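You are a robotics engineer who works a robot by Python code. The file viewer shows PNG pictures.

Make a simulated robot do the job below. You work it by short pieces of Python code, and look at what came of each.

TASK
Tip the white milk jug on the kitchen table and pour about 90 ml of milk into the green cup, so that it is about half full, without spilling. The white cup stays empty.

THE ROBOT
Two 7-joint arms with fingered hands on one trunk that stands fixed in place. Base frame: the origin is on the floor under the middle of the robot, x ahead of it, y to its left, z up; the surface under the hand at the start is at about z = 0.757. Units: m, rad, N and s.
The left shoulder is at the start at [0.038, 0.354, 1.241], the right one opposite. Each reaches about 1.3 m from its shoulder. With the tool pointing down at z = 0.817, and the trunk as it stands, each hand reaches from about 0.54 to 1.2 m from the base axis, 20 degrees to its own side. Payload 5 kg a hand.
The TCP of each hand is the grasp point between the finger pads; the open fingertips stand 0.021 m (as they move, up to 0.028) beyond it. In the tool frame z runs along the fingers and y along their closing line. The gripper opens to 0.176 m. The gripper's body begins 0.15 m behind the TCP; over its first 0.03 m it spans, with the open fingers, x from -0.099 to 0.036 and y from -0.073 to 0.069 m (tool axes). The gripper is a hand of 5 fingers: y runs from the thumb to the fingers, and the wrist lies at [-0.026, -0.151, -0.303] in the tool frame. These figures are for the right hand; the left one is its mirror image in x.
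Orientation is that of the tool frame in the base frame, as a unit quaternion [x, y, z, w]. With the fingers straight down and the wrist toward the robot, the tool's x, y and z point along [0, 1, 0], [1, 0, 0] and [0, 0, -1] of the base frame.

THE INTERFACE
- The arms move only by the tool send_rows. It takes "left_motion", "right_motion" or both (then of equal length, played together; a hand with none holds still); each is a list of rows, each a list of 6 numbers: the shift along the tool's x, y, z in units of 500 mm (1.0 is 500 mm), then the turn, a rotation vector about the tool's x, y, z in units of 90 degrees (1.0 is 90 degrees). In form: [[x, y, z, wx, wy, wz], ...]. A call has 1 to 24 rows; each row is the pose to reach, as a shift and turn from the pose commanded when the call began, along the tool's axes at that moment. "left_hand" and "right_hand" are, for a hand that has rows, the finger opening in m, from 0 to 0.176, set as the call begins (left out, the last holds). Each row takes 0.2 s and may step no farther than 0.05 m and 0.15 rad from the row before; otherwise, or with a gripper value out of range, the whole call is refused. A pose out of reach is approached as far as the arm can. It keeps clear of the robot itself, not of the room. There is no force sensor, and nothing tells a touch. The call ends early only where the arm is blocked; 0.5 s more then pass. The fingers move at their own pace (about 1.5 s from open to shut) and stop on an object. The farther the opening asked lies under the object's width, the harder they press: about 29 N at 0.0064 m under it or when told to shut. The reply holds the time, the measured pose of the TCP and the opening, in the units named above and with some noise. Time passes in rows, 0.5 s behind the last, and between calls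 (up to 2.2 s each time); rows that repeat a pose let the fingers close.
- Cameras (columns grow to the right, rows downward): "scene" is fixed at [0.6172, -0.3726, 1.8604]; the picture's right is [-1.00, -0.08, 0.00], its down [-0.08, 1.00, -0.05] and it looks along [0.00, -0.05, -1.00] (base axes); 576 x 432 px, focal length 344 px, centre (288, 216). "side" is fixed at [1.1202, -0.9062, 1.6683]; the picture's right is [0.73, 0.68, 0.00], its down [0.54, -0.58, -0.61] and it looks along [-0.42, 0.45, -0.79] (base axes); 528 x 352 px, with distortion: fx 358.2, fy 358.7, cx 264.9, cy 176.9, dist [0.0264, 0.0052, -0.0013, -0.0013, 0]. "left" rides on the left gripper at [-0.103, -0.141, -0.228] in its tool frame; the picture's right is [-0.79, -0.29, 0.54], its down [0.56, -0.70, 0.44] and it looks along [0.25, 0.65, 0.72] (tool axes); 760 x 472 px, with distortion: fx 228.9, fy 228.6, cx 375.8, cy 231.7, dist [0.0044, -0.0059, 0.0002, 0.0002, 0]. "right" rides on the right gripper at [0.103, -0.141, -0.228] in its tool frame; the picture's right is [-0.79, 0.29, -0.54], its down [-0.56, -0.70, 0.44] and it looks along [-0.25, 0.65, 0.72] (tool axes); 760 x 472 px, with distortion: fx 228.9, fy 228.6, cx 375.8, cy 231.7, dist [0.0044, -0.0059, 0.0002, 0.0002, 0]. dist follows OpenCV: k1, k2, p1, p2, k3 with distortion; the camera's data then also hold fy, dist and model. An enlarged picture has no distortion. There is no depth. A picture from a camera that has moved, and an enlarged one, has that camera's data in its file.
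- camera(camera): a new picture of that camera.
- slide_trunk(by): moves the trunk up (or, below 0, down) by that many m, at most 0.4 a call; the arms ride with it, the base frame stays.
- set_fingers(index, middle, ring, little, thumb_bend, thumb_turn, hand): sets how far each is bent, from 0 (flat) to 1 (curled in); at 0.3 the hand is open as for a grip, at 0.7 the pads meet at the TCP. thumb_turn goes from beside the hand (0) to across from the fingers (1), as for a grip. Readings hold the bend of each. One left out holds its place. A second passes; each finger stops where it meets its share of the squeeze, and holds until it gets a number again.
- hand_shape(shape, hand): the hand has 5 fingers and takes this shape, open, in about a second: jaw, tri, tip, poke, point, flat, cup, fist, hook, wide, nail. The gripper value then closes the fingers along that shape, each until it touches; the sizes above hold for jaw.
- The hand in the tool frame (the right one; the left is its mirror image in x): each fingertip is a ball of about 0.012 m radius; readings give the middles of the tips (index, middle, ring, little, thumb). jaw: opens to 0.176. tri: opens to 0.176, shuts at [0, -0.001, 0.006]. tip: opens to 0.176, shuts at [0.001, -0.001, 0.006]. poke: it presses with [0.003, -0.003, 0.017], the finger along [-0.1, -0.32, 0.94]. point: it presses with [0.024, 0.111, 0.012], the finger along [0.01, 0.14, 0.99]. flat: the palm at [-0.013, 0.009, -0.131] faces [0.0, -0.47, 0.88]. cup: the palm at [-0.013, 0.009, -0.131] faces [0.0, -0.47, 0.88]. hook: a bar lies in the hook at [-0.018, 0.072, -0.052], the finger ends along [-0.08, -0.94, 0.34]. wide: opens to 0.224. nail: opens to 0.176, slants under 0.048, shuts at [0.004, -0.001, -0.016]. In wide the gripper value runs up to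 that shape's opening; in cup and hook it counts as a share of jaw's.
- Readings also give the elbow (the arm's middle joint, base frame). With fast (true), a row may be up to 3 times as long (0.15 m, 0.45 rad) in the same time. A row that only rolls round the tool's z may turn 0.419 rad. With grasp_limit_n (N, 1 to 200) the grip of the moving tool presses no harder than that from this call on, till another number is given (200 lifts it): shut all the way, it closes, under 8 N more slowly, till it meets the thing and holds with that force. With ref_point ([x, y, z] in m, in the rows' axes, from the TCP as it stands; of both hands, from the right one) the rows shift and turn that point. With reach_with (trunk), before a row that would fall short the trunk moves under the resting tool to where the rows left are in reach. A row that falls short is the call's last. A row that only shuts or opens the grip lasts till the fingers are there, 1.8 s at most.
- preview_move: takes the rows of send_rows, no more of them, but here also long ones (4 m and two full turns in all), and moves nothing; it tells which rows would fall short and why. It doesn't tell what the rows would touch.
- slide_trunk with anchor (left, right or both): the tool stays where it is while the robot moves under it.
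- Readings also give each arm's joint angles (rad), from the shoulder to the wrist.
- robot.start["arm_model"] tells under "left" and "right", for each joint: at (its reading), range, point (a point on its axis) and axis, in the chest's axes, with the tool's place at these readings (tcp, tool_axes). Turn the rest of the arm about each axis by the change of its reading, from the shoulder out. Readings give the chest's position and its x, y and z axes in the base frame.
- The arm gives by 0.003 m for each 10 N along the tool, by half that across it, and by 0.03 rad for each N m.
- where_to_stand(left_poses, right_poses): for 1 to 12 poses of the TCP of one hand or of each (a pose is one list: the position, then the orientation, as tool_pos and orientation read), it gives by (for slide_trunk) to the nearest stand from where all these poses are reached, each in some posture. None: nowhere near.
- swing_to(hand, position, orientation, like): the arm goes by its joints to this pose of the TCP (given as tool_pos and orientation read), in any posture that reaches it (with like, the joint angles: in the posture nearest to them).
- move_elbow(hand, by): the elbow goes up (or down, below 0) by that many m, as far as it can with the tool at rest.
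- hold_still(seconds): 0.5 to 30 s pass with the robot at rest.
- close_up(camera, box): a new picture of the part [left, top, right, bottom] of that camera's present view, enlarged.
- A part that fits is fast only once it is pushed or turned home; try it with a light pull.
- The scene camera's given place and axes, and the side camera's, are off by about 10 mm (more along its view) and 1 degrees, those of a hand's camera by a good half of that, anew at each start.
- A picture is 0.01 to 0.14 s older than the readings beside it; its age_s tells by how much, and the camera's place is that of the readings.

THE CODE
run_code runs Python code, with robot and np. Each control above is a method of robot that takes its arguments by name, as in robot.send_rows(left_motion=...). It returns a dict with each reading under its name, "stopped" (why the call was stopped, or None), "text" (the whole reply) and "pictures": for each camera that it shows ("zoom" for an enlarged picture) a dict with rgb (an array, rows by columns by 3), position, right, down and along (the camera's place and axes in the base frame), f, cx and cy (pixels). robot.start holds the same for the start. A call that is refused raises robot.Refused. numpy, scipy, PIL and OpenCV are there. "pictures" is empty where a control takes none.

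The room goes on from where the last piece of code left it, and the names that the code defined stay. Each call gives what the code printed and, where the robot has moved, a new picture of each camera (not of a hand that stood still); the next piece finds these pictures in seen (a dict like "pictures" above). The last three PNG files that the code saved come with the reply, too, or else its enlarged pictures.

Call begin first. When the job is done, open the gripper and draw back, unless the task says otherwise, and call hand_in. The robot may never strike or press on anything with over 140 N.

Request:
begin()

```text
The code runs in /workdir/runs/start0.
time_s: 0.0
left_tool_pos: [0.7793, -0.0079, 1.0487]
left_orientation: [0.708, 0.707, -0.001, -0.001]
left_opening: 0.1757
left_shape: jaw
left_bend: [0.3, 0.3, 0.3, 0.3, 0.3, 0.97]
left_fingertips: [[-0.0115, 0.1002, 0.0064], [0.0191, 0.1001, 0.0071], [0.0486, 0.101, -0.0002], [0.0759, 0.0977, -0.0323], [0.0, -0.1004, 0.004]]
left_joint angles: [1.199, 0.03, -0.78, 1.744, 0.387, -2.04, 0.899]
left_elbow: [0.5012, 0.3418, 1.0492]
right_tool_pos: [0.4515, -0.6144, 1.0957]
right_orientation: [0.708, 0.707, 0.001, -0.001]
right_opening: 0.1754
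right_shape: jaw
right_bend: [0.3, 0.3, 0.3, 0.3, 0.3, 0.97]
right_fingertips: [[0.0112, 0.0999, 0.0057], [-0.0185, 0.1002, 0.007], [-0.0485, 0.1011, 0.0006], [-0.0751, 0.0982, -0.0322], [-0.0006, -0.101, 0.004]]
right_joint angles: [0.778, 2.36, -0.67, 2.421, 1.855, -0.649, 0.405]
right_elbow: [-0.1602, -0.7199, 1.5138]
trunk travel left (down, up): [-0.4, 0.401]
chest position: [0.0354, -0.0004, 1.2409]
chest axes: [[0.9964, -0.0003, -0.0843], [0.0003, 1.0, 0.0001], [0.0843, -0.0001, 0.9964]]
at 0 s; pictures: scene, right, left, side
```

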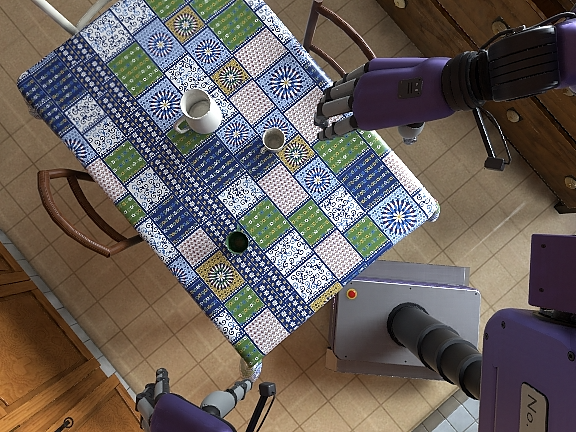

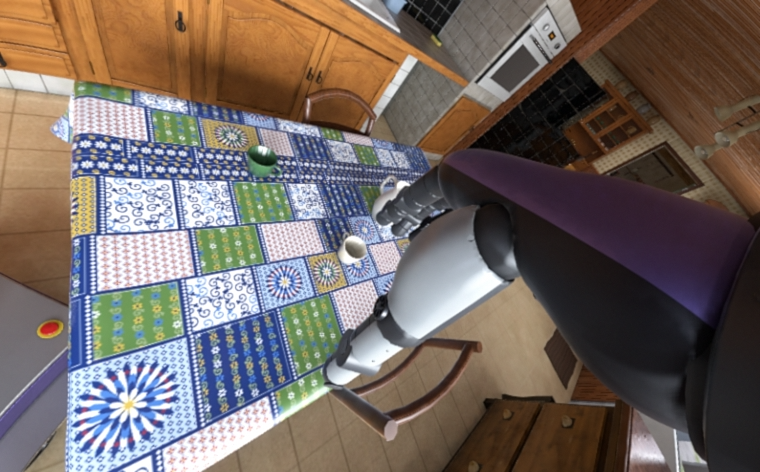

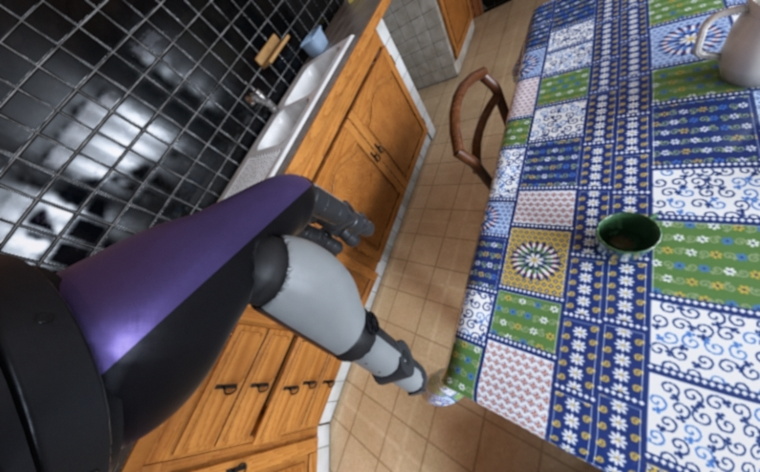

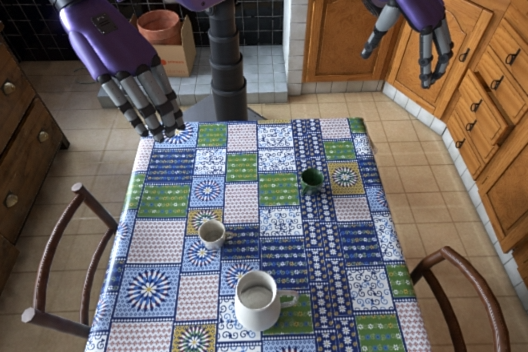

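```python
from PIL import Image
import json
print(robot.start.keys())
print(robot.start['arm_model'])
for k,p in robot.start['pictures'].items():
    print(k,{a:(b if a!='rgb' else b.shape) for a,b in p.items()})
Z={}
def cu(cam,box,name):
    r=robot.close_up(camera=cam,box=box)
    p=r['pictures']['zoom']
    Image.fromarray(p['rgb']).save(name+'.png')
    Z[name]=p
    print(name,{a:(b if a!='rgb' else b.shape) for a,b in p.items()})
    return p
cu('scene',[160,75,240,145],'s_jug')
cu('side',[220,255,320,345],'d_jug')
cu('scene',[210,215,265,265],'s_cup')
```

```text
dict_keys(['stopped', 'text', 'time_s', 'left_tool_pos', 'left_orientation', 'left_opening', 'left_shape', 'left_bend', 'left_fingertips', 'left_joint angles', 'left_elbow', 'right_tool_pos', 'right_orientation', 'right_opening', 'right_shape', 'right_bend', 'right_fingertips', 'right_joint angles', 'right_elbow', 'trunk travel left (down, up)', 'chest position', 'chest axes', 'pictures', 'arm_model'])
{'left': {'at': [1.19817, 0.02967, -0.77981, 1.74393, 0.38676, -2.04012, 0.89815], 'range': [[-1.15192, 2.96706], [-0.40143, 2.56563], [-2.56563, 2.56563], [0.03491, 2.51327], [-2.86234, 2.86234], [-2.00713, 2.00713], [-3.00197, 3.00197]], 'point': [[0.0024, 0.2685, -0.0006], [0.0024, 0.3542, -0.0006], [0.1425, 0.3587, -0.0531], [0.4795, 0.3432, -0.1514], [0.5304, 0.237, -0.0554], [0.5629, 0.0185, 0.1669], [0.6001, 0.0185, 0.1264]], 'axis': [[0.0, -1.0, 0.0001], [0.3508, 0.0, 0.9365], [-0.936, -0.0297, 0.3506], [-0.2268, -0.7108, -0.6658], [-0.1036, 0.6974, -0.7092], [-0.5753, -0.6237, -0.5292], [-0.6768, -0.0004, 0.7362]], 'slides': [False, False, False, False, False, False, False], 'tcp': [0.7424, -0.0077, -0.1197], 'tool_axes': [[-0.0008, 1.0, -0.0002], [0.9952, 0.0008, 0.0975], [0.0975, -0.0001, -0.9952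]]}, 'right': {'at': [0.77894, 2.35951, -0.6709, 2.42025, 1.85494, -0.64926, 0.40439], 'range': [[-1.15192, 2.96706], [-0.40143, 2.56563], [-2.56563, 2.56563], [0.03491, 2.51327], [-2.86234, 2.86234], [-2.00713, 2.00713], [-3.00197, 3.00197]], 'point': [[0.0024, -0.2683, -0.0005], [0.0024, -0.3541, -0.0005], [-0.0734, -0.4596, 0.074], [-0.2183, -0.7221, 0.2571], [-0.0669, -0.7163, 0.2454], [0.2303, -0.6417, 0.1802], [0.2676, -0.6416, 0.1398]], 'axis': [[0.0, -1.0, 0.0001], [-0.7016, 0.0, -0.7126], [-0.5055, -0.7048, 0.4977], [0.0428, 0.5557, 0.8303], [0.9487, 0.2379, -0.2081], [0.2886, -0.9205, 0.2635], [0.6778, 0.0021, -0.7352]], 'slides': [False, False, False, False, False, False, False], 'tcp': [0.4103, -0.6146, -0.106], 'tool_axes': [[0.0007, 1.0, 0.0035], [0.9951, -0.001, 0.0988], [0.0988, 0.0034, -0.9951]]}}
scene {'position': array([ 0.6172, -0.3726,  1.8604]), 'right': array([-0.9967, -0.0812,  0.    ]), 'down': array([-0.0811,  0.9954, -0.0512]), 'along': array([ 0.0042, -0.051 , -0.9987]), 'f': 344.2, 'cx': 288.0, 'cy': 216.0, 'age_s': 0.045, 'rgb': (432, 576, 3)}
right {'position': array([ 0.3102, -0.5105,  1.3236]), 'right': array([ 0.2857, -0.7927,  0.5385]), 'down': array([-0.7026, -0.5554, -0.4447]), 'along': array([ 0.6517, -0.2513, -0.7158]), 'f': 228.9, 'cx': 375.8, 'cy': 231.7, 'fy': 228.6, 'dist': array([ 0.0044, -0.0059,  0.0002,  0.0002,  0.    ]), 'model': 'radial', 'age_s': 0.023, 'rgb': (472, 760, 3)}
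left {'position': array([ 0.6391, -0.1113,  1.278 ]), 'right': array([-0.2871, -0.7908, -0.5405]), 'down': array([-0.7032,  0.5572, -0.4417]), 'along': array([ 0.6505,  0.2533, -0.7161]), 'f': 228.9, 'cx': 375.8, 'cy': 231.7, 'fy': 228.6, 'dist': array([ 0.0044, -0.0059,  0.0002,  0.0002,  0.    ]), 'model': 'radial', 'age_s': 0.04, 'rgb': (472, 760, 3)}
side {'position': array([ 1.1202, -0.9062,  1.6683]), 'right': array([0.7308, 0.6826, 0.    ]), 'down': array([ 0.5384, -0.5765, -0.6146]), 'along': array([-0.4195,  0.4492, -0.7888]), 'f': 358.2, 'cx': 264.9, 'cy': 176.9, 'fy': 358.7, 'dist': array([ 0.0264,  0.0052, -0.0013, -0.0013,  0.    ]), 'model': 'radial', 'age_s': 0.023, 'rgb': (352, 528, 3)}
s_jug {'position': array([ 0.6172, -0.3726,  1.8604]), 'right': array([-0.9967, -0.0812,  0.    ]), 'down': array([-0.0811,  0.9954, -0.0512]), 'along': array([ 0.0042, -0.051 , -0.9987]), 'f': 2124.1, 'cx': 831.1, 'cy': 870.2, 'age_s': 0.045, 'rgb': (432, 576, 3)}
d_jug {'position': array([ 1.1202, -0.9062,  1.6683]), 'right': array([0.7308, 0.6826, 0.    ]), 'down': array([ 0.5384, -0.5765, -0.6146]), 'along': array([-0.4195,  0.4492, -0.7888]), 'f': 1420.3, 'cx': 243.5, 'cy': -309.0, 'age_s': 0.023, 'rgb': (354, 528, 3)}
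s_cup {'position': array([ 0.6172, -0.3726,  1.8604]), 'right': array([-0.9967, -0.0812,  0.    ]), 'down': array([-0.0811,  0.9954, -0.0512]), 'along': array([ 0.0042, -0.051 , -0.9987]), 'f': 2973.7, 'cx': 724.3, 'cy': 8.6, 'age_s': 0.045, 'rgb': (432, 576, 3)}
at 0 s; pictures: s_jug.png, d_jug.png, s_cup.png
```

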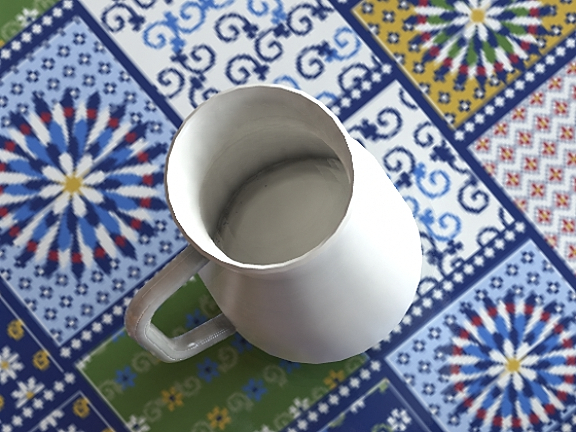

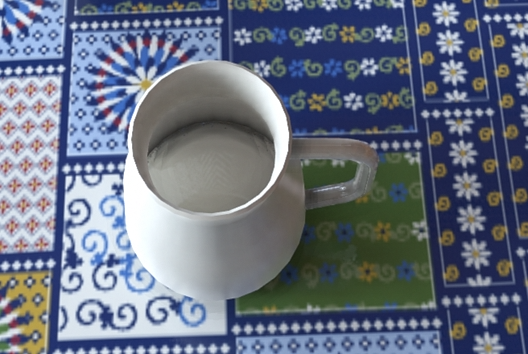

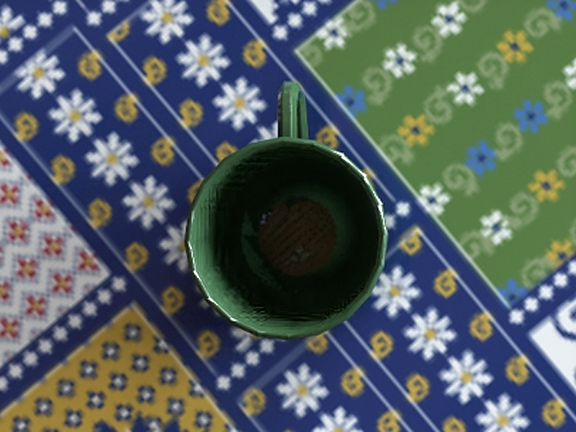

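```python
cu('side',[285,160,340,205],'d_cup')
cu('left',[580,190,680,280],'l_cup')
cu('left',[670,0,760,100],'l_jug')
```

```text
d_cup {'position': array([ 1.1202, -0.9062,  1.6683]), 'right': array([0.7308, 0.6826, 0.    ]), 'down': array([ 0.5384, -0.5765, -0.6146]), 'along': array([-0.4195,  0.4492, -0.7888]), 'f': 2822.9, 'cx': -111.3, 'cy': 132.6, 'age_s': 0.023, 'rgb': (354, 528, 3)}
l_cup {'position': array([ 0.6391, -0.1113,  1.278 ]), 'right': array([-0.2871, -0.7908, -0.5405]), 'down': array([-0.7032,  0.5572, -0.4417]), 'along': array([ 0.6505,  0.2533, -0.7161]), 'f': 1186.5, 'cx': -946.7, 'cy': 219.1, 'age_s': 0.04, 'rgb': (473, 760, 3)}
l_jug {'position': array([ 0.6391, -0.1113,  1.278 ]), 'right': array([-0.2871, -0.7908, -0.5405]), 'down': array([-0.7032,  0.5572, -0.4417]), 'along': array([ 0.6505,  0.2533, -0.7161]), 'f': 816.4, 'cx': -864.4, 'cy': 950.5, 'age_s': 0.04, 'rgb': (473, 760, 3)}
at 0 s; pictures: d_cup.png, l_cup.png, l_jug.png
```

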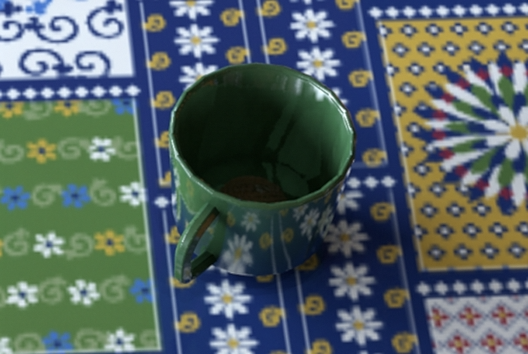

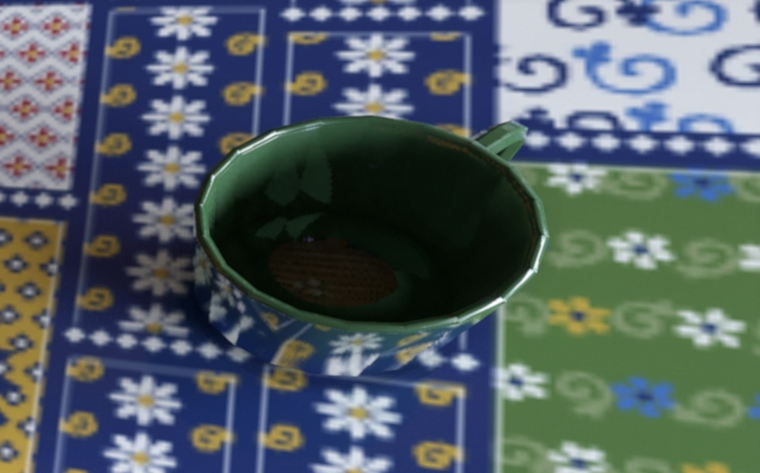

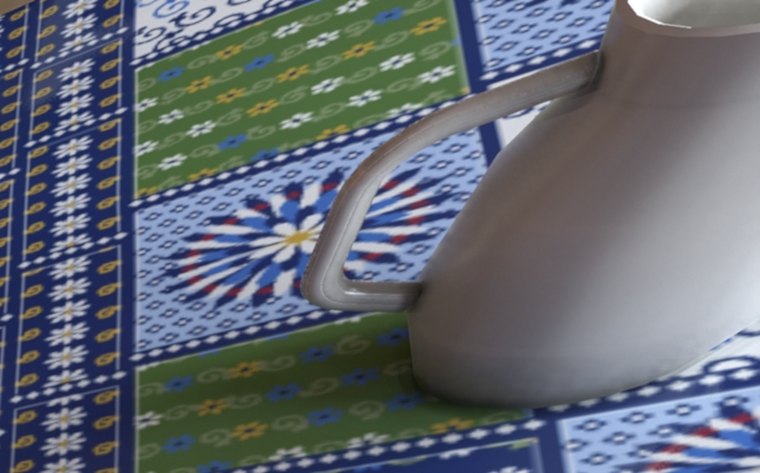

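```python
cu('right',[230,130,300,190],'r_cup')
cu('right',[325,165,425,275],'r_jug')
cu('scene',[245,115,300,165],'s_wcup')
```

```text
r_cup {'position': array([ 0.3102, -0.5105,  1.3236]), 'right': array([ 0.2857, -0.7927,  0.5385]), 'down': array([-0.7026, -0.5554, -0.4447]), 'along': array([ 0.6517, -0.2513, -0.7158]), 'f': 1797.7, 'cx': 1250.0, 'cy': 800.1, 'age_s': 0.023, 'rgb': (473, 760, 3)}
r_jug {'position': array([ 0.3102, -0.5105,  1.3236]), 'right': array([ 0.2857, -0.7927,  0.5385]), 'down': array([-0.7026, -0.5554, -0.4447]), 'along': array([ 0.6517, -0.2513, -0.7158]), 'f': 982.4, 'cx': 383.4, 'cy': 286.5, 'age_s': 0.023, 'rgb': (473, 760, 3)}
s_wcup {'position': array([ 0.6172, -0.3726,  1.8604]), 'right': array([-0.9967, -0.0812,  0.    ]), 'down': array([-0.0811,  0.9954, -0.0512]), 'along': array([ 0.0042, -0.051 , -0.9987]), 'f': 2973.7, 'cx': 421.9, 'cy': 872.6, 'age_s': 0.045, 'rgb': (432, 576, 3)}
at 0 s; pictures: r_cup.png, r_jug.png, s_wcup.png
```

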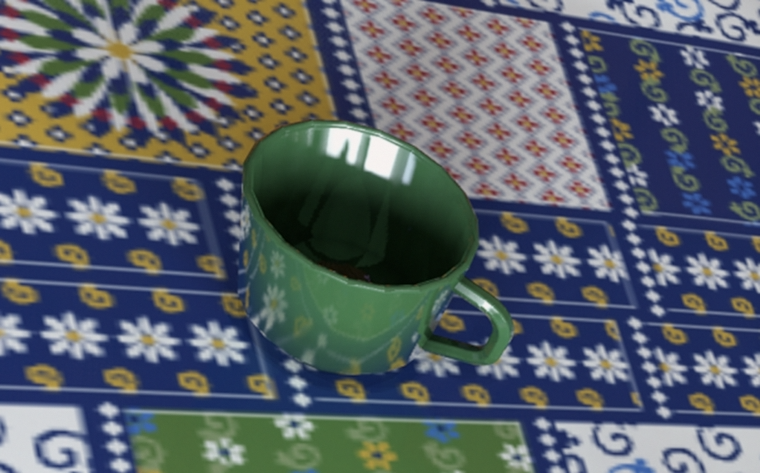

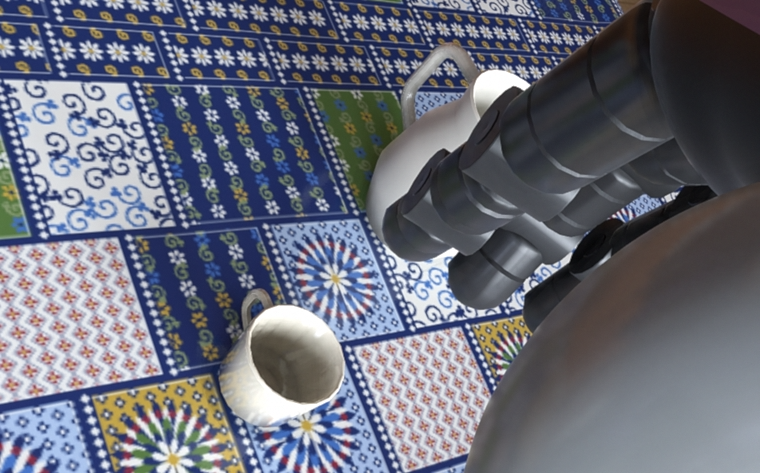

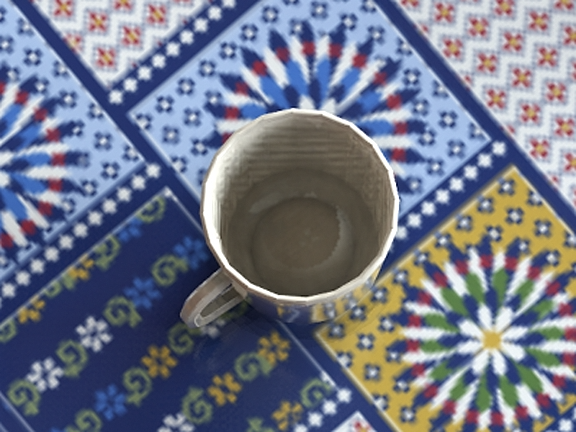

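```python
import cv2
from scipy.spatial.transform import Rotation as Rot
from scipy.optimize import least_squares
def ray(p,u,v):
    if 'dist' in p and p.get('dist') is not None:
        K=np.array([[p['f'],0,p['cx']],[0,p.get('fy',p['f']),p['cy']],[0,0,1]])
        x,y=cv2.undistortPoints(np.array([[[u,v]]],float),K,np.array(p['dist'],float))[0,0]
    else:
        x=(u-p['cx'])/p['f']; y=(v-p['cy'])/p.get('fy',p['f'])
    d=np.array(p['along'])+x*np.array(p['right'])+y*np.array(p['down'])
    return np.array(p['position']),d/np.linalg.norm(d)
def onz(p,u,v,z):
    o,d=ray(p,u,v); return o+d*(z-o[2])/d[2]
def proj(p,X):
    X=np.atleast_2d(X)-np.array(p['position'])
    c=np.stack([X@np.array(p['right']),X@np.array(p['down']),X@np.array(p['along'])],1)
    x=c[:,0]/c[:,2]; y=c[:,1]/c[:,2]
    if p.get('dist') is not None:
        k1,k2,p1,p2,k3=p['dist']; r2=x*x+y*y; s=1+k1*r2+k2*r2**2+k3*r2**3
        x,y=x*s+2*p1*x*y+p2*(r2+2*x*x), y*s+p1*(r2+2*y*y)+2*p2*x*y
    return np.stack([x*p['f']+p['cx'],y*p.get('fy',p['f'])+p['cy']],1)
def tri(obs):
    A=np.zeros((3,3));b=np.zeros(3);rs=[]
    for p,u,v in obs:
        o,d=ray(p,u,v);M=np.eye(3)-np.outer(d,d);A+=M;b+=M@o;rs.append((o,M))
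    X=np.linalg.solve(A,b)
    return X,[round(float(np.linalg.norm(M@(X-o))),4) for o,M in rs]
np.set_printoptions(precision=4,suppress=True,linewidth=150)
print('cup rim',tri([(Z['s_cup'],287,238),(Z['d_cup'],262,136),(Z['l_cup'],371,222),(Z['r_cup'],360,203)]))
print('jug rim',tri([(Z['s_jug'],259,177),(Z['d_jug'],210,138)]))
print('flower by jug',tri([(Z['s_jug'],72,184),(Z['l_jug'],297,238)]))
print('flower2',tri([(Z['s_jug'],513,365),(Z['d_jug'],145,85),(Z['r_jug'],335,279)]))
print('flower yellow',tri([(Z['d_cup'],518,132),(Z['r_cup'],120,50)]))
print('flower yellow2',tri([(Z['s_wcup'],491,340),(Z['r_jug'],173,459)]))
for n,u,v in [('s_jug',72,184),('l_jug',297,238),('s_jug',513,365),('d_jug',145,85),('r_jug',335,279),('d_cup',518,132),('r_cup',120,50),('s_wcup',491,340),('r_jug',173,459)]:
    print(n,onz(Z[n],u,v,0.757))
print('wcup',tri([(Z['s_wcup'],300,205),(Z['r_jug'],297,355)]))
```

```text
cup rim (array([ 0.7636, -0.3249,  0.8163]), [0.0093, 0.0084, 0.0102, 0.0122])
jug rim (array([ 0.9103, -0.7137,  0.907 ]), [0.0037, 0.0037])
flower by jug (array([ 1.0514, -0.7612,  0.7516]), [0.0024, 0.0024])
flower2 (array([ 0.8119, -0.6765,  0.7496]), [0.0062, 0.0023, 0.0044])
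flower yellow (array([ 0.8189, -0.1953,  0.7431]), [0.0042, 0.0042])
flower yellow2 (array([ 0.6119, -0.6303,  0.738 ]), [0.0044, 0.0044])
s_jug [ 1.0515 -0.7586  0.757 ]
l_jug [ 1.0446 -0.7548  0.757 ]
s_jug [ 0.8104 -0.6808  0.757 ]
d_jug [ 0.8154 -0.6764  0.757 ]
r_jug [ 0.8032 -0.67    0.757 ]
d_cup [ 0.8236 -0.2112  0.757 ]
r_cup [ 0.8093 -0.1983  0.757 ]
s_wcup [ 0.6123 -0.6304  0.757 ]
r_jug [ 0.6013 -0.6221  0.757 ]
wcup (array([ 0.6845, -0.657 ,  0.81  ]), [0.0039, 0.0039])
at 0 s; pictures: none, as the robot has not moved
```

```python
S=robot.start['pictures']
print('post near',tri([(S['right'],390,430),(S['side'],78,188)]))
print('post far',tri([(S['right'],477,346),(S['side'],27,315),(S['scene'],318,3)]))
for u,v in [(437,212),(262,358),(20,80),(265,0)]:
    print('table',onz(S['scene'],u,v,0.757))
def Rgrasp(h,p=0):
    h=np.radians(h);p=np.radians(p)
    z=np.array([np.cos(h)*np.cos(p),np.sin(h)*np.cos(p),-np.sin(p)]);y=np.array([np.sin(h),-np.cos(h),0]);x=np.cross(y,z)
    return np.stack([x,y,z],1)
def Q(R): return Rot.from_matrix(R).as_quat().tolist()
for h in [20,43,60]:
  for p in [0,15]:
    r=robot.where_to_stand(right_poses=[[0.91,-0.71,0.87]+Q(Rgrasp(h,p))])
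    print(h,p,r['text'])
print('handle tip',tri([(Z['s_jug'],135,325),(Z['d_jug'],368,155),(Z['l_jug'],365,170),(Z['r_jug'],446,52)]))
print('handle low corner',tri([(Z['s_jug'],170,352),(Z['d_jug'],357,192),(Z['l_jug'],325,292)]))
print('handle low root',tri([(Z['s_jug'],228,326),(Z['d_jug'],305,198),(Z['l_jug'],420,296)]))
print('handle top root',tri([(Z['s_jug'],200,252),(Z['d_jug'],292,149),(Z['l_jug'],598,70)]))
```

```text
post near (array([ 0.3402, -0.834 ,  0.8698]), [0.0084, 0.0084])
post far (array([ 0.5832, -1.0694,  0.8733]), [0.0039, 0.0036, 0.0072])
table [ 0.1459 -0.4806  0.757 ]
table [0.667  0.0232 0.757 ]
table [ 1.5332 -0.8023  0.757 ]
table [ 0.7561 -1.1377  0.757 ]
20 0 by: 0.0
20 15 by: 0.0
43 0 by: -0.1
43 15 by: -0.1
60 0 by: -0.3
60 15 by: -0.3
handle tip (array([ 0.9708, -0.6493,  0.8704]), [0.0044, 0.0049, 0.0051, 0.0053])
handle low corner (array([ 0.9699, -0.6555,  0.8141]), [0.0025, 0.0066, 0.0072])
handle low root (array([ 0.9466, -0.6754,  0.8008]), [0.0021, 0.0066, 0.0074])
handle top root (array([ 0.938 , -0.684 ,  0.8847]), [0.0025, 0.0086, 0.0076])
at 0 s; pictures: scene, side
```

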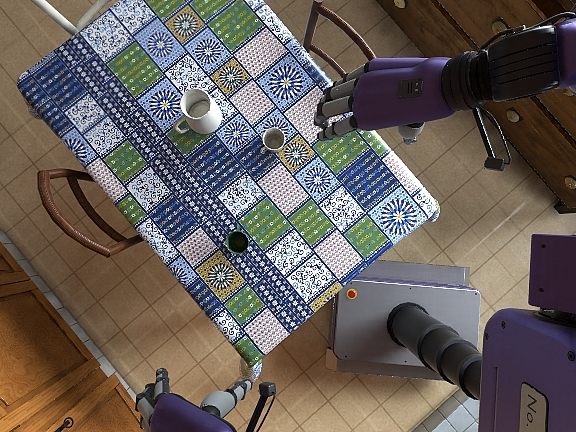

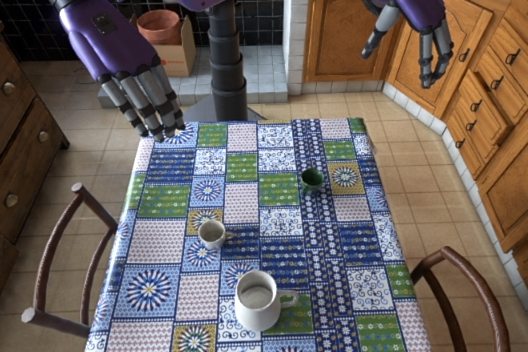

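```python
last=robot.start
CMD={}
def meas(hand,r=None):
    r=r or last
    return np.array(r[hand+'_tool_pos'],float),Rot.from_quat(r[hand+'_orientation']).as_matrix()
def sync(hand): CMD[hand]=meas(hand)
CMD['left']=(np.array([0.7793,-0.0079,1.0487]),meas('left')[1]); sync('right')
def rows_for(hand,poses):
    p0,R0=CMD[hand]
    return [list(R0.T@(np.array(p)-p0)/0.5)+list(Rot.from_matrix(R0.T@R).as_rotvec()/(np.pi/2)) for p,R in poses]
def interp(p0,R0,p1,R1,ds=0.03,da=0.09,ease=True):
    rv=Rot.from_matrix(R0.T@R1).as_rotvec()
    n=max(np.linalg.norm(p1-p0)/ds,np.linalg.norm(rv)/da)
    if ease: n*=1.5
    n=max(1,int(np.ceil(n)))
    out=[]
    for i in range(1,n+1):
        t=i/n
        if ease: t=t*t*(3-2*t)
        out.append((p0+(p1-p0)*t,R0@Rot.from_rotvec(rv*t).as_matrix()))
    return out
def play(hand,poses,grip=None,verbose=True,**kw):
    global last
    for i in range(0,len(poses),24):
        ch=poses[i:i+24]
        a={hand+'_motion':[[float(x) for x in r] for r in rows_for(hand,ch)]}
        if grip is not None and i==0: a[hand+'_hand']=grip
        last=robot.send_rows(**a,**kw)
        if last['stopped']:
            print('STOPPED',last['stopped']); print(last['text']); sync(hand); return False
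        CMD[hand]=(np.array(ch[-1][0]),ch[-1][1])
    if verbose: status(hand)
    return True
def status(hand):
    p,R=meas(hand); pc,Rc=CMD[hand]
    print(hand,'t',last['time_s'],'pos',p,'err',p-pc,'rot err deg',np.degrees(Rot.from_matrix(R@Rc.T).as_rotvec()).round(2),'open',last[hand+'_opening'],'elbow',last[hand+'_elbow'],'q',last[hand+'_joint angles'],'chest',last['chest position'])
def move(hand,p,R=None,ds=0.04,da=0.12,**kw):
    p0,R0=CMD[hand]
    if R is None: R=R0
    return play(hand,interp(p0,R0,np.array(p,float),R,ds,da),**kw)
def preview(hand,poses):
    r=robot.preview_move(**{hand+'_motion':[[float(x) for x in r] for r in rows_for(hand,poses)]})
    return r['text']
AM=robot.start['arm_model']
def fk(hand,q,r=None):
    r=r or last
    m=AM[hand]; Rr=np.eye(3); t=np.zeros(3); pts=[]
    for i in range(7):
        a=np.array(m['axis'][i]);a/=np.linalg.norm(a);c=np.array(m['point'][i])
        pts.append(Rr@c+t)
        Ri=Rot.from_rotvec(a*(q[i]-m['at'][i])).as_matrix()
        t=t+Rr@(c-Ri@c); Rr=Rr@Ri
    C=np.array(r['chest axes']).T; c0=np.array(r['chest position'])
    return C@(Rr@np.array(m['tcp'])+t)+c0, C@Rr@np.array(m['tool_axes']).T, [C@p+c0 for p in pts]
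for h in ['left','right']:
    print(fk(h,last[h+'_joint angles']))
VIEWS=[]
def snap(cam,tag=''):
    r=robot.camera(camera=cam); p=r['pictures'][cam]
    VIEWS.append((cam,p,tag)); return p
for c in ['scene','side','left','right']: VIEWS.append((c,S[c],'start'))
p0,R0=CMD['right']
print(preview('right',interp(p0,R0,np.array([0.75,-0.80,1.12]),Rgrasp(35,30),0.05,0.14,False)))
print(robot.camera(camera='scene').keys())
```

```text
(array([ 0.7652, -0.0082,  1.0596]), array([[-0.0011,  0.9998,  0.014 ],
       [ 1.    ,  0.0011, -0.0004],
       [-0.0004,  0.014 , -0.9998]]), [array([0.0378, 0.2681, 1.2401]), array([0.0378, 0.3538, 1.2401]), array([0.1731, 0.3583, 1.1761]), array([0.5007, 0.3428, 1.05  ]), array([0.5594, 0.2366, 1.1414]), array([0.6103, 0.018 , 1.3601]), array([0.644 , 0.018 , 1.3167])])
(array([ 0.4349, -0.6147,  1.1005]), array([[ 0.0009,  0.9999,  0.0141],
       [ 1.    , -0.001 ,  0.0033],
       [ 0.0033,  0.0141, -0.9999]]), [array([ 0.0377, -0.2687,  1.2402]), array([ 0.0376, -0.3545,  1.2402]), array([-0.0316, -0.4599,  1.3209]), array([-0.1605, -0.7223,  1.5158]), array([-0.0107, -0.7164,  1.4912]), array([ 0.2799, -0.6417,  1.4009]), array([ 0.3136, -0.6416,  1.3575])])
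every row is in reach
right fingertips at the last pose, as now bent (base frame): [[0.814, -0.876, 1.126], [0.802, -0.884, 1.1], [0.786, -0.897, 1.078], [0.751, -0.918, 1.071], [0.693, -0.716, 1.118]]
dict_keys(['stopped', 'text', 'taken', 'pictures'])
at 0 s; pictures: scene, side
```

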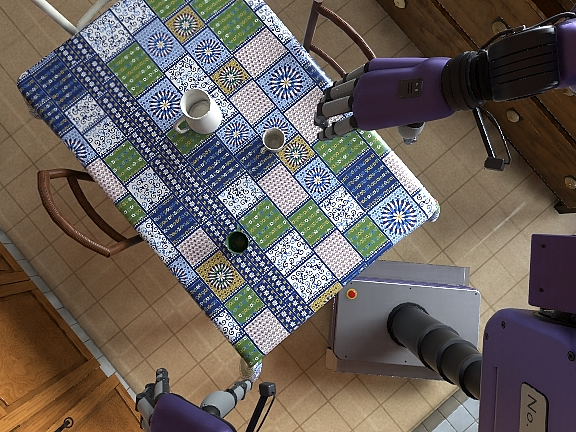

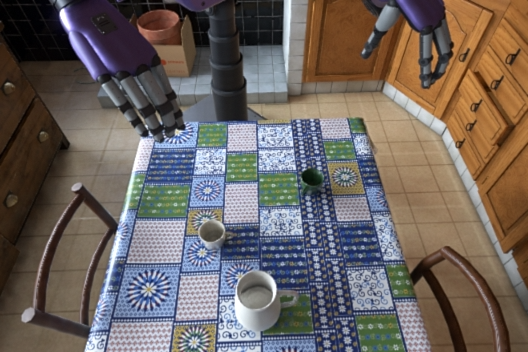

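```python
move('right',[0.62,-0.72,1.15],Rot.from_matrix(CMD['right'][1]).as_matrix())
snap('right','r1')
move('right',[0.72,-0.78,1.13],Rgrasp(35,30))
snap('right','r2')
print(fk('right',last['right_joint angles']))
```

```text
right t 2.8 pos [ 0.6176 -0.7208  1.1504] err [-0.0024 -0.0008  0.0004] rot err deg [ 0.08 -0.08 -0.  ] open 0.1755 elbow [-0.0169, -0.7937, 1.4716] q [0.436, 2.086, -0.304, 1.93, 1.922, -0.852, 0.229] chest [0.0352, -0.0005, 1.2414]
right t 6.8 pos [ 0.719  -0.7792  1.1292] err [-0.001   0.0008 -0.0008] rot err deg [-0.01 -0.01 -0.06] open 0.1761 elbow [0.0262, -0.754, 1.5458] q [0.197, 2.271, -0.728, 2.007, 2.19, 0.302, 1.189] chest [0.0357, 0.0, 1.2412]
(array([ 0.7024, -0.78  ,  1.1402]), array([[ 0.3965,  0.5722,  0.7179],
       [ 0.2851, -0.8201,  0.4961],
       [ 0.8726,  0.0079, -0.4883]]), [array([ 0.038 , -0.2683,  1.2406]), array([ 0.038 , -0.3541,  1.2406]), array([ 0.0257, -0.4685,  1.3364]), array([ 0.0267, -0.7515,  1.5447]), array([ 0.1491, -0.7933,  1.4649]), array([ 0.3885, -0.8139,  1.2638]), array([ 0.4389, -0.8193,  1.2427])])
at 7 s; pictures: scene, right, side
```

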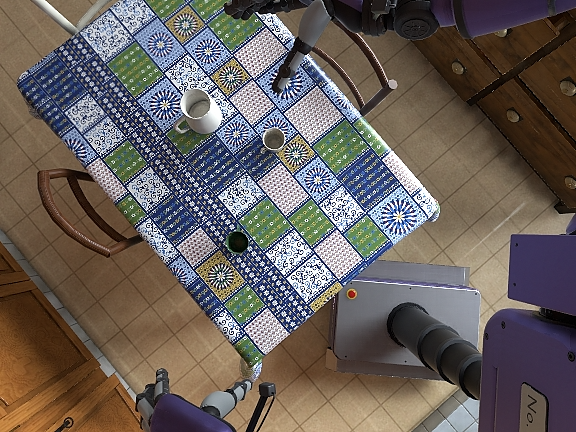

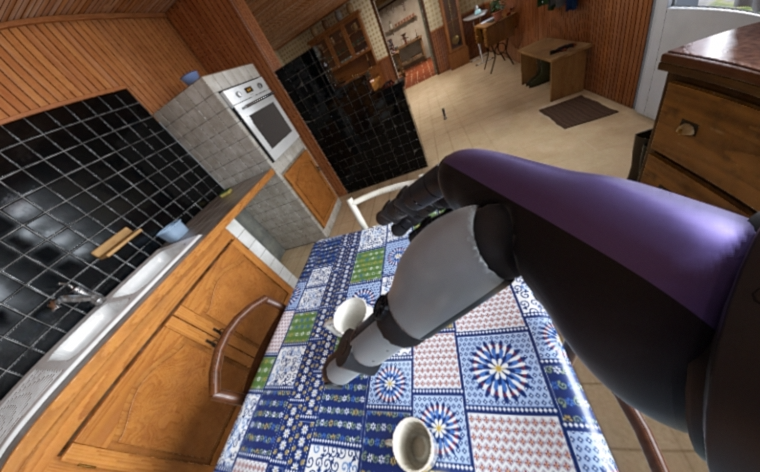

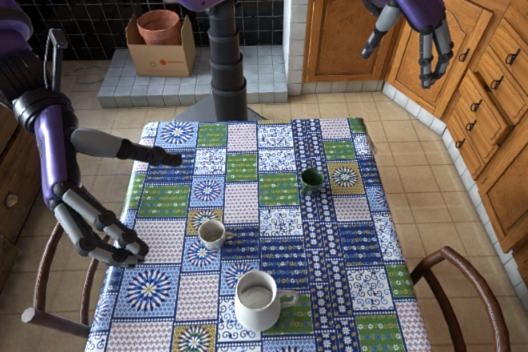

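```python
RL0=CMD['left'][1].copy()
def Rz(a): return Rot.from_euler('z',a,degrees=True).as_matrix()
move('left',[0.90,-0.22,1.03],RL0)
snap('left','l1')
move('left',[0.92,-0.36,1.03],Rz(-35)@RL0)
snap('left','l2')
```

```text
left t 9.4 pos [ 0.9013 -0.2176  1.0322] err [0.0013 0.0024 0.0022] rot err deg [ 0.08 -0.08  0.08] open 0.1758 elbow [0.5158, 0.2112, 1.2887] q [1.74, -0.216, -1.485, 0.932, 1.007, -1.415, 1.171] chest [0.034, 0.0002, 1.2422]
left t 10.9 pos [ 0.9145 -0.3054  1.0305] err [-0.0055  0.0546  0.0005] rot err deg [ 0.38 -0.03 13.22] open 0.1758 elbow [0.4826, 0.1331, 1.3061] q [1.782, -0.374, -1.569, 0.616, 1.281, -1.129, 0.688] chest [0.0348, 0.0, 1.242]
at 11 s; pictures: scene, left, side
```

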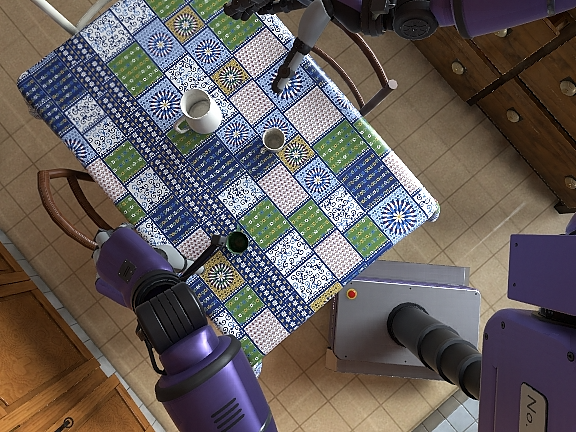

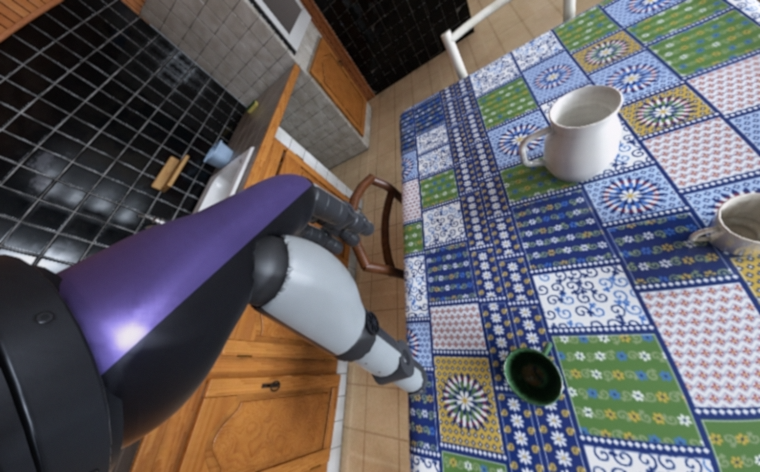

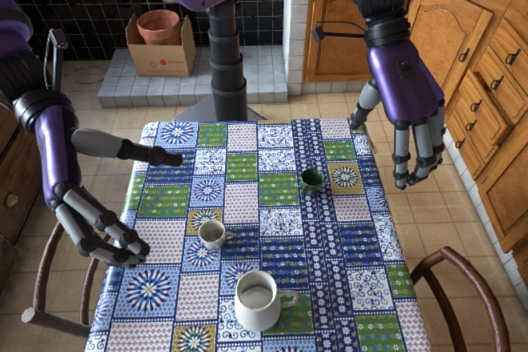

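```python
print(last['text'][:600]); print([k for k in last.keys()])
sync('left')
cu('left',[500,70,650,195],'l2_jug')
cu('left',[485,330,585,415],'l2_cup')
```

```text
time_s: 10.9
left_tool_pos: [0.9145, -0.3054, 1.0305]
left_orientation: [0.828, 0.56, 0.001, -0.004]
left_opening: 0.1758
left_shape: jaw
left_bend: [0.3, 0.3, 0.3, 0.3, 0.3, 0.97]
left_fingertips: [[-0.0115, 0.1002, 0.0064], [0.0191, 0.1001, 0.0071], [0.0486, 0.101, -0.0002], [0.0759, 0.0977, -0.0323], [0.0, -0.1004, 0.004]]
left_joint angles: [1.782, -0.374, -1.569, 0.616, 1.281, -1.129, 0.688]
left_elbow: [0.4826, 0.1331, 1.3061]
left hand out of reach, approached as far as the arm can: row 5 (row 5: joint 2 at its end (1 is at the shoulder); short by 0.008 m and 0.035 rad)
right_tool_pos: 
['stopped', 'text', 'time_s', 'left_tool_pos', 'left_orientation', 'left_opening', 'left_shape', 'left_bend', 'left_fingertips', 'left_joint angles', 'left_elbow', 'left hand out of reach, approached as far as the arm can', 'right_tool_pos', 'right_orientation', 'right_opening', 'right_shape', 'right_bend', 'right_fingertips', 'right_joint angles', 'right_elbow', "left joints allow a turn about the tool's z of", 'trunk travel left (down, up)', 'chest position', 'chest axes', 'pictures']
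l2_jug {'position': array([ 0.7453, -0.3508,  1.2591]), 'right': array([-0.5623, -0.6237, -0.543 ]), 'down': array([-0.4472,  0.7816, -0.4348]), 'along': array([ 0.6957, -0.0016, -0.7184]), 'f': 847.7, 'cx': -364.9, 'cy': 608.5, 'age_s': 0.036, 'rgb': (473, 760, 3)}
l2_cup {'position': array([ 0.7453, -0.3508,  1.2591]), 'right': array([-0.5623, -0.6237, -0.543 ]), 'down': array([-0.4472,  0.7816, -0.4348]), 'along': array([ 0.6957, -0.0016, -0.7184]), 'f': 1255.0, 'cx': -495.8, 'cy': -539.3, 'age_s': 0.036, 'rgb': (473, 760, 3)}
at 11 s; pictures: l2_jug.png, l2_cup.png
```

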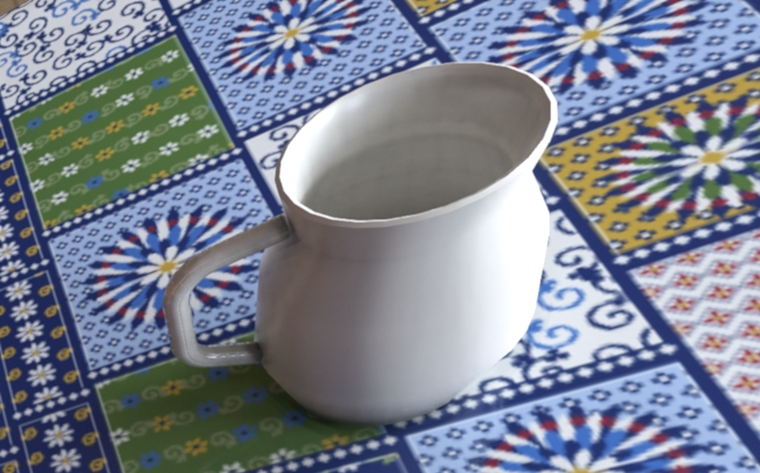

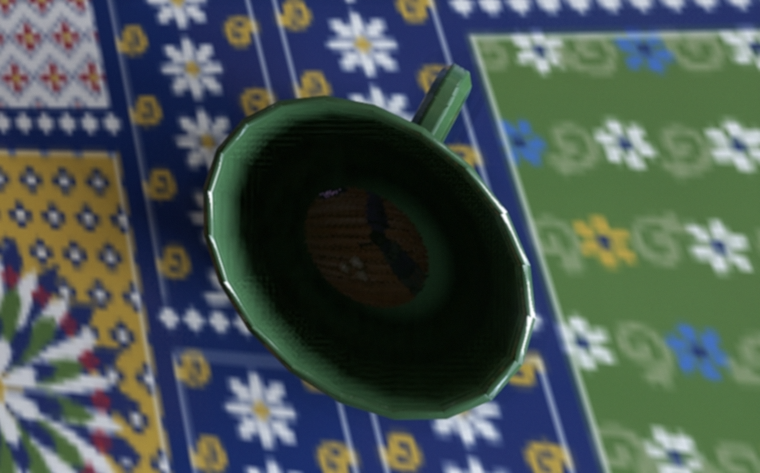

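```python
def play(hand,poses,grip=None,verbose=True,**kw):
    global last
    for i in range(0,len(poses),24):
        ch=poses[i:i+24]
        a={hand+'_motion':[[float(x) for x in r] for r in rows_for(hand,ch)]}
        if grip is not None and i==0: a[hand+'_hand']=grip
        last=robot.send_rows(**a,**kw)
        short=[k for k in last if 'out of reach' in k]
        if last['stopped'] or short:
            print('STOPPED',last['stopped'],[(k,last[k]) for k in short]); sync(hand); status(hand); return False
        CMD[hand]=(np.array(ch[-1][0]),ch[-1][1])
    if verbose: status(hand)
    return True
def hold(s):
    global last
    last=robot.hold_still(seconds=s)
def Ry(a): return Rot.from_euler('y',a,degrees=True).as_matrix()
def Rx(a): return Rot.from_euler('x',a,degrees=True).as_matrix()
move('left',[0.88,-0.15,0.93],Rz(-25)@RL0)
hold(0.5);snap('left','l3')
cu('left',[380,0,760,300],'l3_all')
move('left',[0.80,-0.05,1.0],Rz(-55)@RL0)
hold(0.5);snap('left','l4')
```

```text
left t 13.7 pos [ 0.8792 -0.15    0.9279] err [-0.0008  0.     -0.0021] rot err deg [-0.42 -0.23  0.08] open 0.1757 elbow [0.5358, 0.357, 1.2509] q [1.669, 0.08, -1.613, 1.288, 1.103, -1.086, 0.906] chest [0.035, -0.0001, 1.241]
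l3_all {'position': array([ 0.7074, -0.1819,  1.1574]), 'right': array([-0.5949, -0.5997, -0.5352]), 'down': array([-0.4   ,  0.7984, -0.4501]), 'along': array([ 0.6973, -0.0536, -0.7149]), 'f': 320.0, 'cx': 123.2, 'cy': 372.6, 'age_s': 0.017, 'rgb': (473, 760, 3)}
left t 16.6 pos [ 0.7987 -0.0512  0.9978] err [-0.0013 -0.0012 -0.0022] rot err deg [-0.57 -0.23 -0.22] open 0.1757 elbow [0.5146, 0.5031, 1.2683] q [1.695, 0.377, -1.497, 1.576, 1.44, -1.025, 0.279] chest [0.035, 0.0003, 1.24]
at 17 s; pictures: scene, left, side, l3_all.png
```

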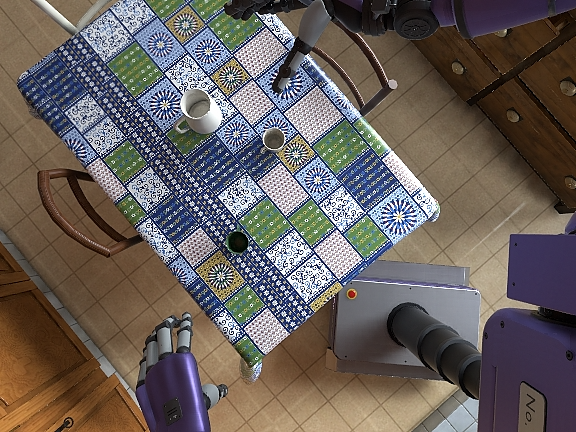

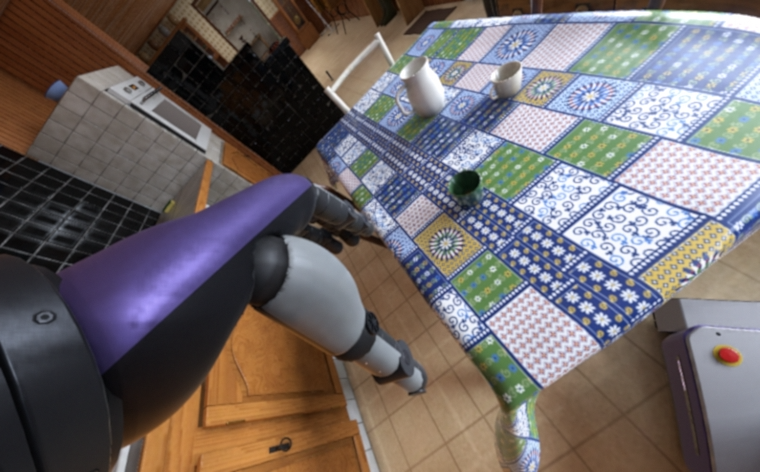

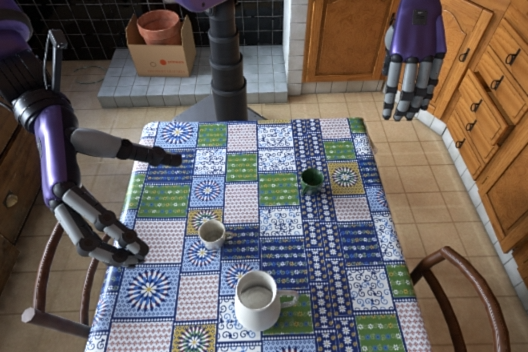

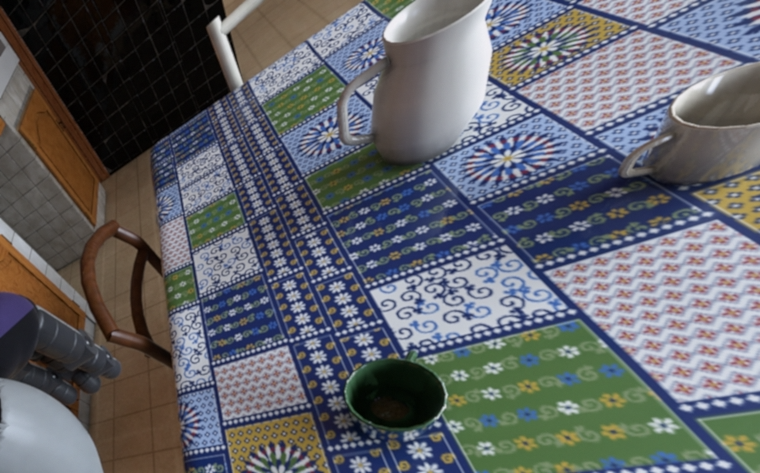

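```python
from matplotlib.path import Path as MP
X0,X1,Y0,Y1,RES=0.1,1.55,-1.4,0.1,0.002
gx,gy=np.meshgrid(np.arange(X0,X1,RES),np.arange(Y0,Y1,RES))
def rect(p,z=0.757):
    P=np.stack([gx.ravel(),gy.ravel(),np.full(gx.size,z)],1)
    uv=proj(p,P); dep=(P-p['position'])@p['along']
    rr=np.linalg.norm(P-p['position'],axis=1)
    ok=(dep>0.4*rr)&(uv[:,0]>2)&(uv[:,1]>2)&(uv[:,0]<p['rgb'].shape[1]-3)&(uv[:,1]<p['rgb'].shape[0]-3)
    im=cv2.remap(p['rgb'],uv[:,0].reshape(gx.shape).astype('f4'),uv[:,1].reshape(gx.shape).astype('f4'),cv2.INTER_LINEAR)
    return im,ok.reshape(gx.shape)
print([(c,t) for c,p,t in VIEWS])
```

```text
Traceback (most recent call last):
  File "code11", line 2, in <module>
    from matplotlib.path import Path as MP
ModuleNotFoundError: No module named 'matplotlib'
at 17 s; pictures: none, as the robot has not moved
```

```python
X0,X1,Y0,Y1,RES=0.1,1.55,-1.4,0.1,0.002
gx,gy=np.meshgrid(np.arange(X0,X1,RES),np.arange(Y0,Y1,RES))
def rect(p,z=0.757):
    P=np.stack([gx.ravel(),gy.ravel(),np.full(gx.size,z)],1)
    uv=proj(p,P); dep=(P-p['position'])@p['along']
    rr=np.linalg.norm(P-p['position'],axis=1)
    ok=(dep>0.4*rr)&(uv[:,0]>2)&(uv[:,1]>2)&(uv[:,0]<p['rgb'].shape[1]-3)&(uv[:,1]<p['rgb'].shape[0]-3)
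    im=cv2.remap(p['rgb'],uv[:,0].reshape(gx.shape).astype('f4'),uv[:,1].reshape(gx.shape).astype('f4'),cv2.INTER_LINEAR)
    return im,ok.reshape(gx.shape)
print([(c,t) for c,p,t in VIEWS])
poly=np.array([[0.19,-0.48],[0.667,-0.02],[1.48,-0.80],[1.0,-1.33]])
tm=np.zeros(gx.shape,'u1'); cv2.fillPoly(tm,[((poly-[X0,Y0])/RES).astype('i4')],1)
def corrected(cam,p,par):
    # par: 3 shift (camera axes), 3 rot (camera axes)
    A=np.stack([p['right'],p['down'],p['along']],1)
    U,_,Vt=np.linalg.svd(A);A=U@Vt
    B=A@Rot.from_rotvec(par[3:6]).as_matrix()
    q=dict(p); q['position']=np.array(p['position'])+A@par[:3]; q['right'],q['down'],q['along']=B[:,0],B[:,1],B[:,2]
    return q
CAL={c:np.zeros(6) for c in ['scene','side','left','right']}; TZ=0.757
def C(cam,p): return corrected(cam,p,CAL[cam])
def matchall(search=14,half=24,thr=0.72):
    rs=[rect(C(c,p),TZ) for c,p,t in VIEWS]
    gs=[cv2.GaussianBlur(r[0].astype('f4'),(0,0),1.2) for r in rs]
    M=[]
    ref=gs[0]
    for iy in range(half+search,gx.shape[0]-half-search,22):
        for ix in range(half+search,gx.shape[1]-half-search,22):
            if not tm[iy-half:iy+half+1,ix-half:ix+half+1].all() or not rs[0][1][iy-half:iy+half+1,ix-half:ix+half+1].all(): continue
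            T=ref[iy-half:iy+half+1,ix-half:ix+half+1]
            P0=np.array([gx[iy,ix],gy[iy,ix],TZ])
            obs=[(0,proj(C(VIEWS[0][0],VIEWS[0][1]),P0)[0])]
            for k in range(1,len(VIEWS)):
                sl=(slice(iy-half-search,iy+half+search+1),slice(ix-half-search,ix+half+search+1))
                if not rs[k][1][sl].all(): continue
                s=cv2.matchTemplate(gs[k][sl],T,cv2.TM_CCOEFF_NORMED)
                _,mx,_,(a,b)=cv2.minMaxLoc(s)
                if mx<thr or a in(0,2*search) or b in (0,2*search): continue
                da=0.5*(s[b,a-1]-s[b,a+1])/(s[b,a-1]-2*mx+s[b,a+1]); db=0.5*(s[b-1,a]-s[b+1,a])/(s[b-1,a]-2*mx+s[b+1,a])
                P=P0+np.array([a+da-search,b+db-search,0])*RES
                obs.append((k,proj(C(VIEWS[k][0],VIEWS[k][1]),P)[0]))
            if len(obs)>1: M.append(obs)
    return M
def solve(M):
    global TZ
    cams=['scene','side','left','right']; nv=len(VIEWS)
    byv={k:([],[]) for k in range(nv)}
    for j,obs in enumerate(M):
        for k,uv in obs: byv[k][0].append(j); byv[k][1].append(uv)
    nrm={}
    for k in range(nv):
        p=VIEWS[k][1]; A=np.stack([p['right'],p['down'],p['along']],1)
        nrm[k]=np.array([np.linalg.solve(A,ray(p,*uv)[1]) for uv in byv[k][1]]).reshape(-1,3)
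    def pts(x):
        out={}
        for k in range(nv):
            c=VIEWS[k][0]; par=x[6*cams.index(c):6*cams.index(c)+6]+x[25+6*k:31+6*k]
            q=corrected(c,VIEWS[k][1],par); d=nrm[k]@np.stack([q['right'],q['down'],q['along']])
            out[k]=(q['position']+d*((x[24]-q['position'][2])/d[:,2])[:,None])[:,:2]
        return out
    def res(x,raw=False):
        P=pts(x); ref=P[0]; r=[]
        for k in range(1,nv): r.append((P[k]-ref[byv[k][0]]).ravel()/0.001)
        if raw: return r
        pr=[]
        for i,c in enumerate(cams):
            s=1 if i<2 else 0.6
            pr+=list(x[6*i:6*i+3]/(0.008*s))+list(x[6*i+3:6*i+6]/(0.012*s))
        pr.append((x[24]-0.757)/0.003)
        for k in range(nv):
            s=1e-3 if VIEWS[k][0] in('scene','side') else 1
            pr+=list(x[25+6*k:28+6*k]/(0.0007*s))+list(x[28+6*k:31+6*k]/(0.0015*s))
        rr=np.concatenate(r); rr=np.sign(rr)*np.sqrt(np.log1p(rr**2))*0.6
        return np.concatenate([rr,pr])
    x0=np.concatenate([CAL[c] for c in cams]+[[TZ],np.zeros(6*nv)])
    s=least_squares(res,x0,x_scale=0.001)
    for i,c in enumerate(cams): CAL[c]=s.x[6*i:6*i+6]; print(c,CAL[c][:3]*1000,np.degrees(CAL[c][3:]))
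    TZ=s.x[24]; print('TZ',TZ)
    for k,r in enumerate(res(s.x,True)): print(VIEWS[k+1][0],VIEWS[k+1][2],len(r)//2,np.median(np.abs(r)).round(2) if len(r) else None,(s.x[31+6*k:37+6*k]*1000).round(1))
M=matchall(); solve(M)
M=matchall(search=5); solve(M)
```

```text
[('scene', 'start'), ('side', 'start'), ('left', 'start'), ('right', 'start'), ('right', 'r1'), ('right', 'r2'), ('left', 'l1'), ('left', 'l2'), ('left', 'l3'), ('left', 'l4')]
scene [ -8.7219   1.8346 -16.402 ] [-0.1186  1.1217 -0.2652]
side [-2.2835  4.2039 -0.6322] [ 0.5193 -0.5664  0.2135]
left [-1.5436 -7.0844 -1.2605] [-0.149   0.0701  0.5841]
right [0.221  7.1549 8.2728] [-0.108   0.6598  0.2047]
TZ 0.7578193447234315
side start 129 0.17 [-0.  0. -0.  0. -0.  0.]
left start 64 0.11 [-0.  -0.2 -0.1  0.2  0.3 -0.7]
right start 145 0.22 [ 0.2  0.  -0.1 -0.   0.3 -0.1]
right r1 152 0.22 [-0.3  0.1  0.1  0.2 -0.6 -0.7]
right r2 63 0.3 [ 0.1  0.1  0.2 -0.2  0.8  0.9]
left l1 80 0.13 [-0.3 -0.1  0.3 -0.1 -0.9  0.2]
left l2 133 0.17 [-0.2  0.4 -0.3  0.6 -0.3  1. ]
left l3 103 0.17 [ 0.4 -0.1  0.1  0.1  0.8  0.5]
left l4 186 0.26 [ 0.1 -0.1  0.1 -1.   0.2 -0.5]
scene [ -9.2653   2.1581 -16.2503] [-0.1095  1.1464 -0.2436]
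side [-2.6538  4.6316 -0.4213] [ 0.5431 -0.5418  0.2171]
left [-1.5282 -6.9574 -0.9832] [-0.1338  0.0829  0.5968]
right [-0.1758  6.8469  8.3174] [-0.137   0.6837  0.2038]
TZ 0.7577652777933458
side start 132 0.15 [-0.  0. -0.  0. -0.  0.]
left start 68 0.12 [-0.1 -0.1 -0.2  0.5  0.3 -0.8]
right start 137 0.14 [ 0.2  0.  -0.1  0.1  0.1  0. ]
right r1 146 0.18 [-0.3  0.1  0.   0.1 -0.7 -0.7]
right r2 63 0.14 [ 0.1  0.1  0.2 -0.3  1.1  0.8]
left l1 87 0.14 [-0.3 -0.2  0.3 -0.2 -0.8  0.3]
left l2 136 0.14 [-0.2  0.4 -0.3  0.6 -0.3  0.9]
left l3 103 0.12 [ 0.4 -0.1  0.1  0.   0.8  0.4]
left l4 186 0.17 [ 0.1 -0.1  0.1 -1.   0.1 -0.3]
at 17 s; pictures: none, as the robot has not moved
```

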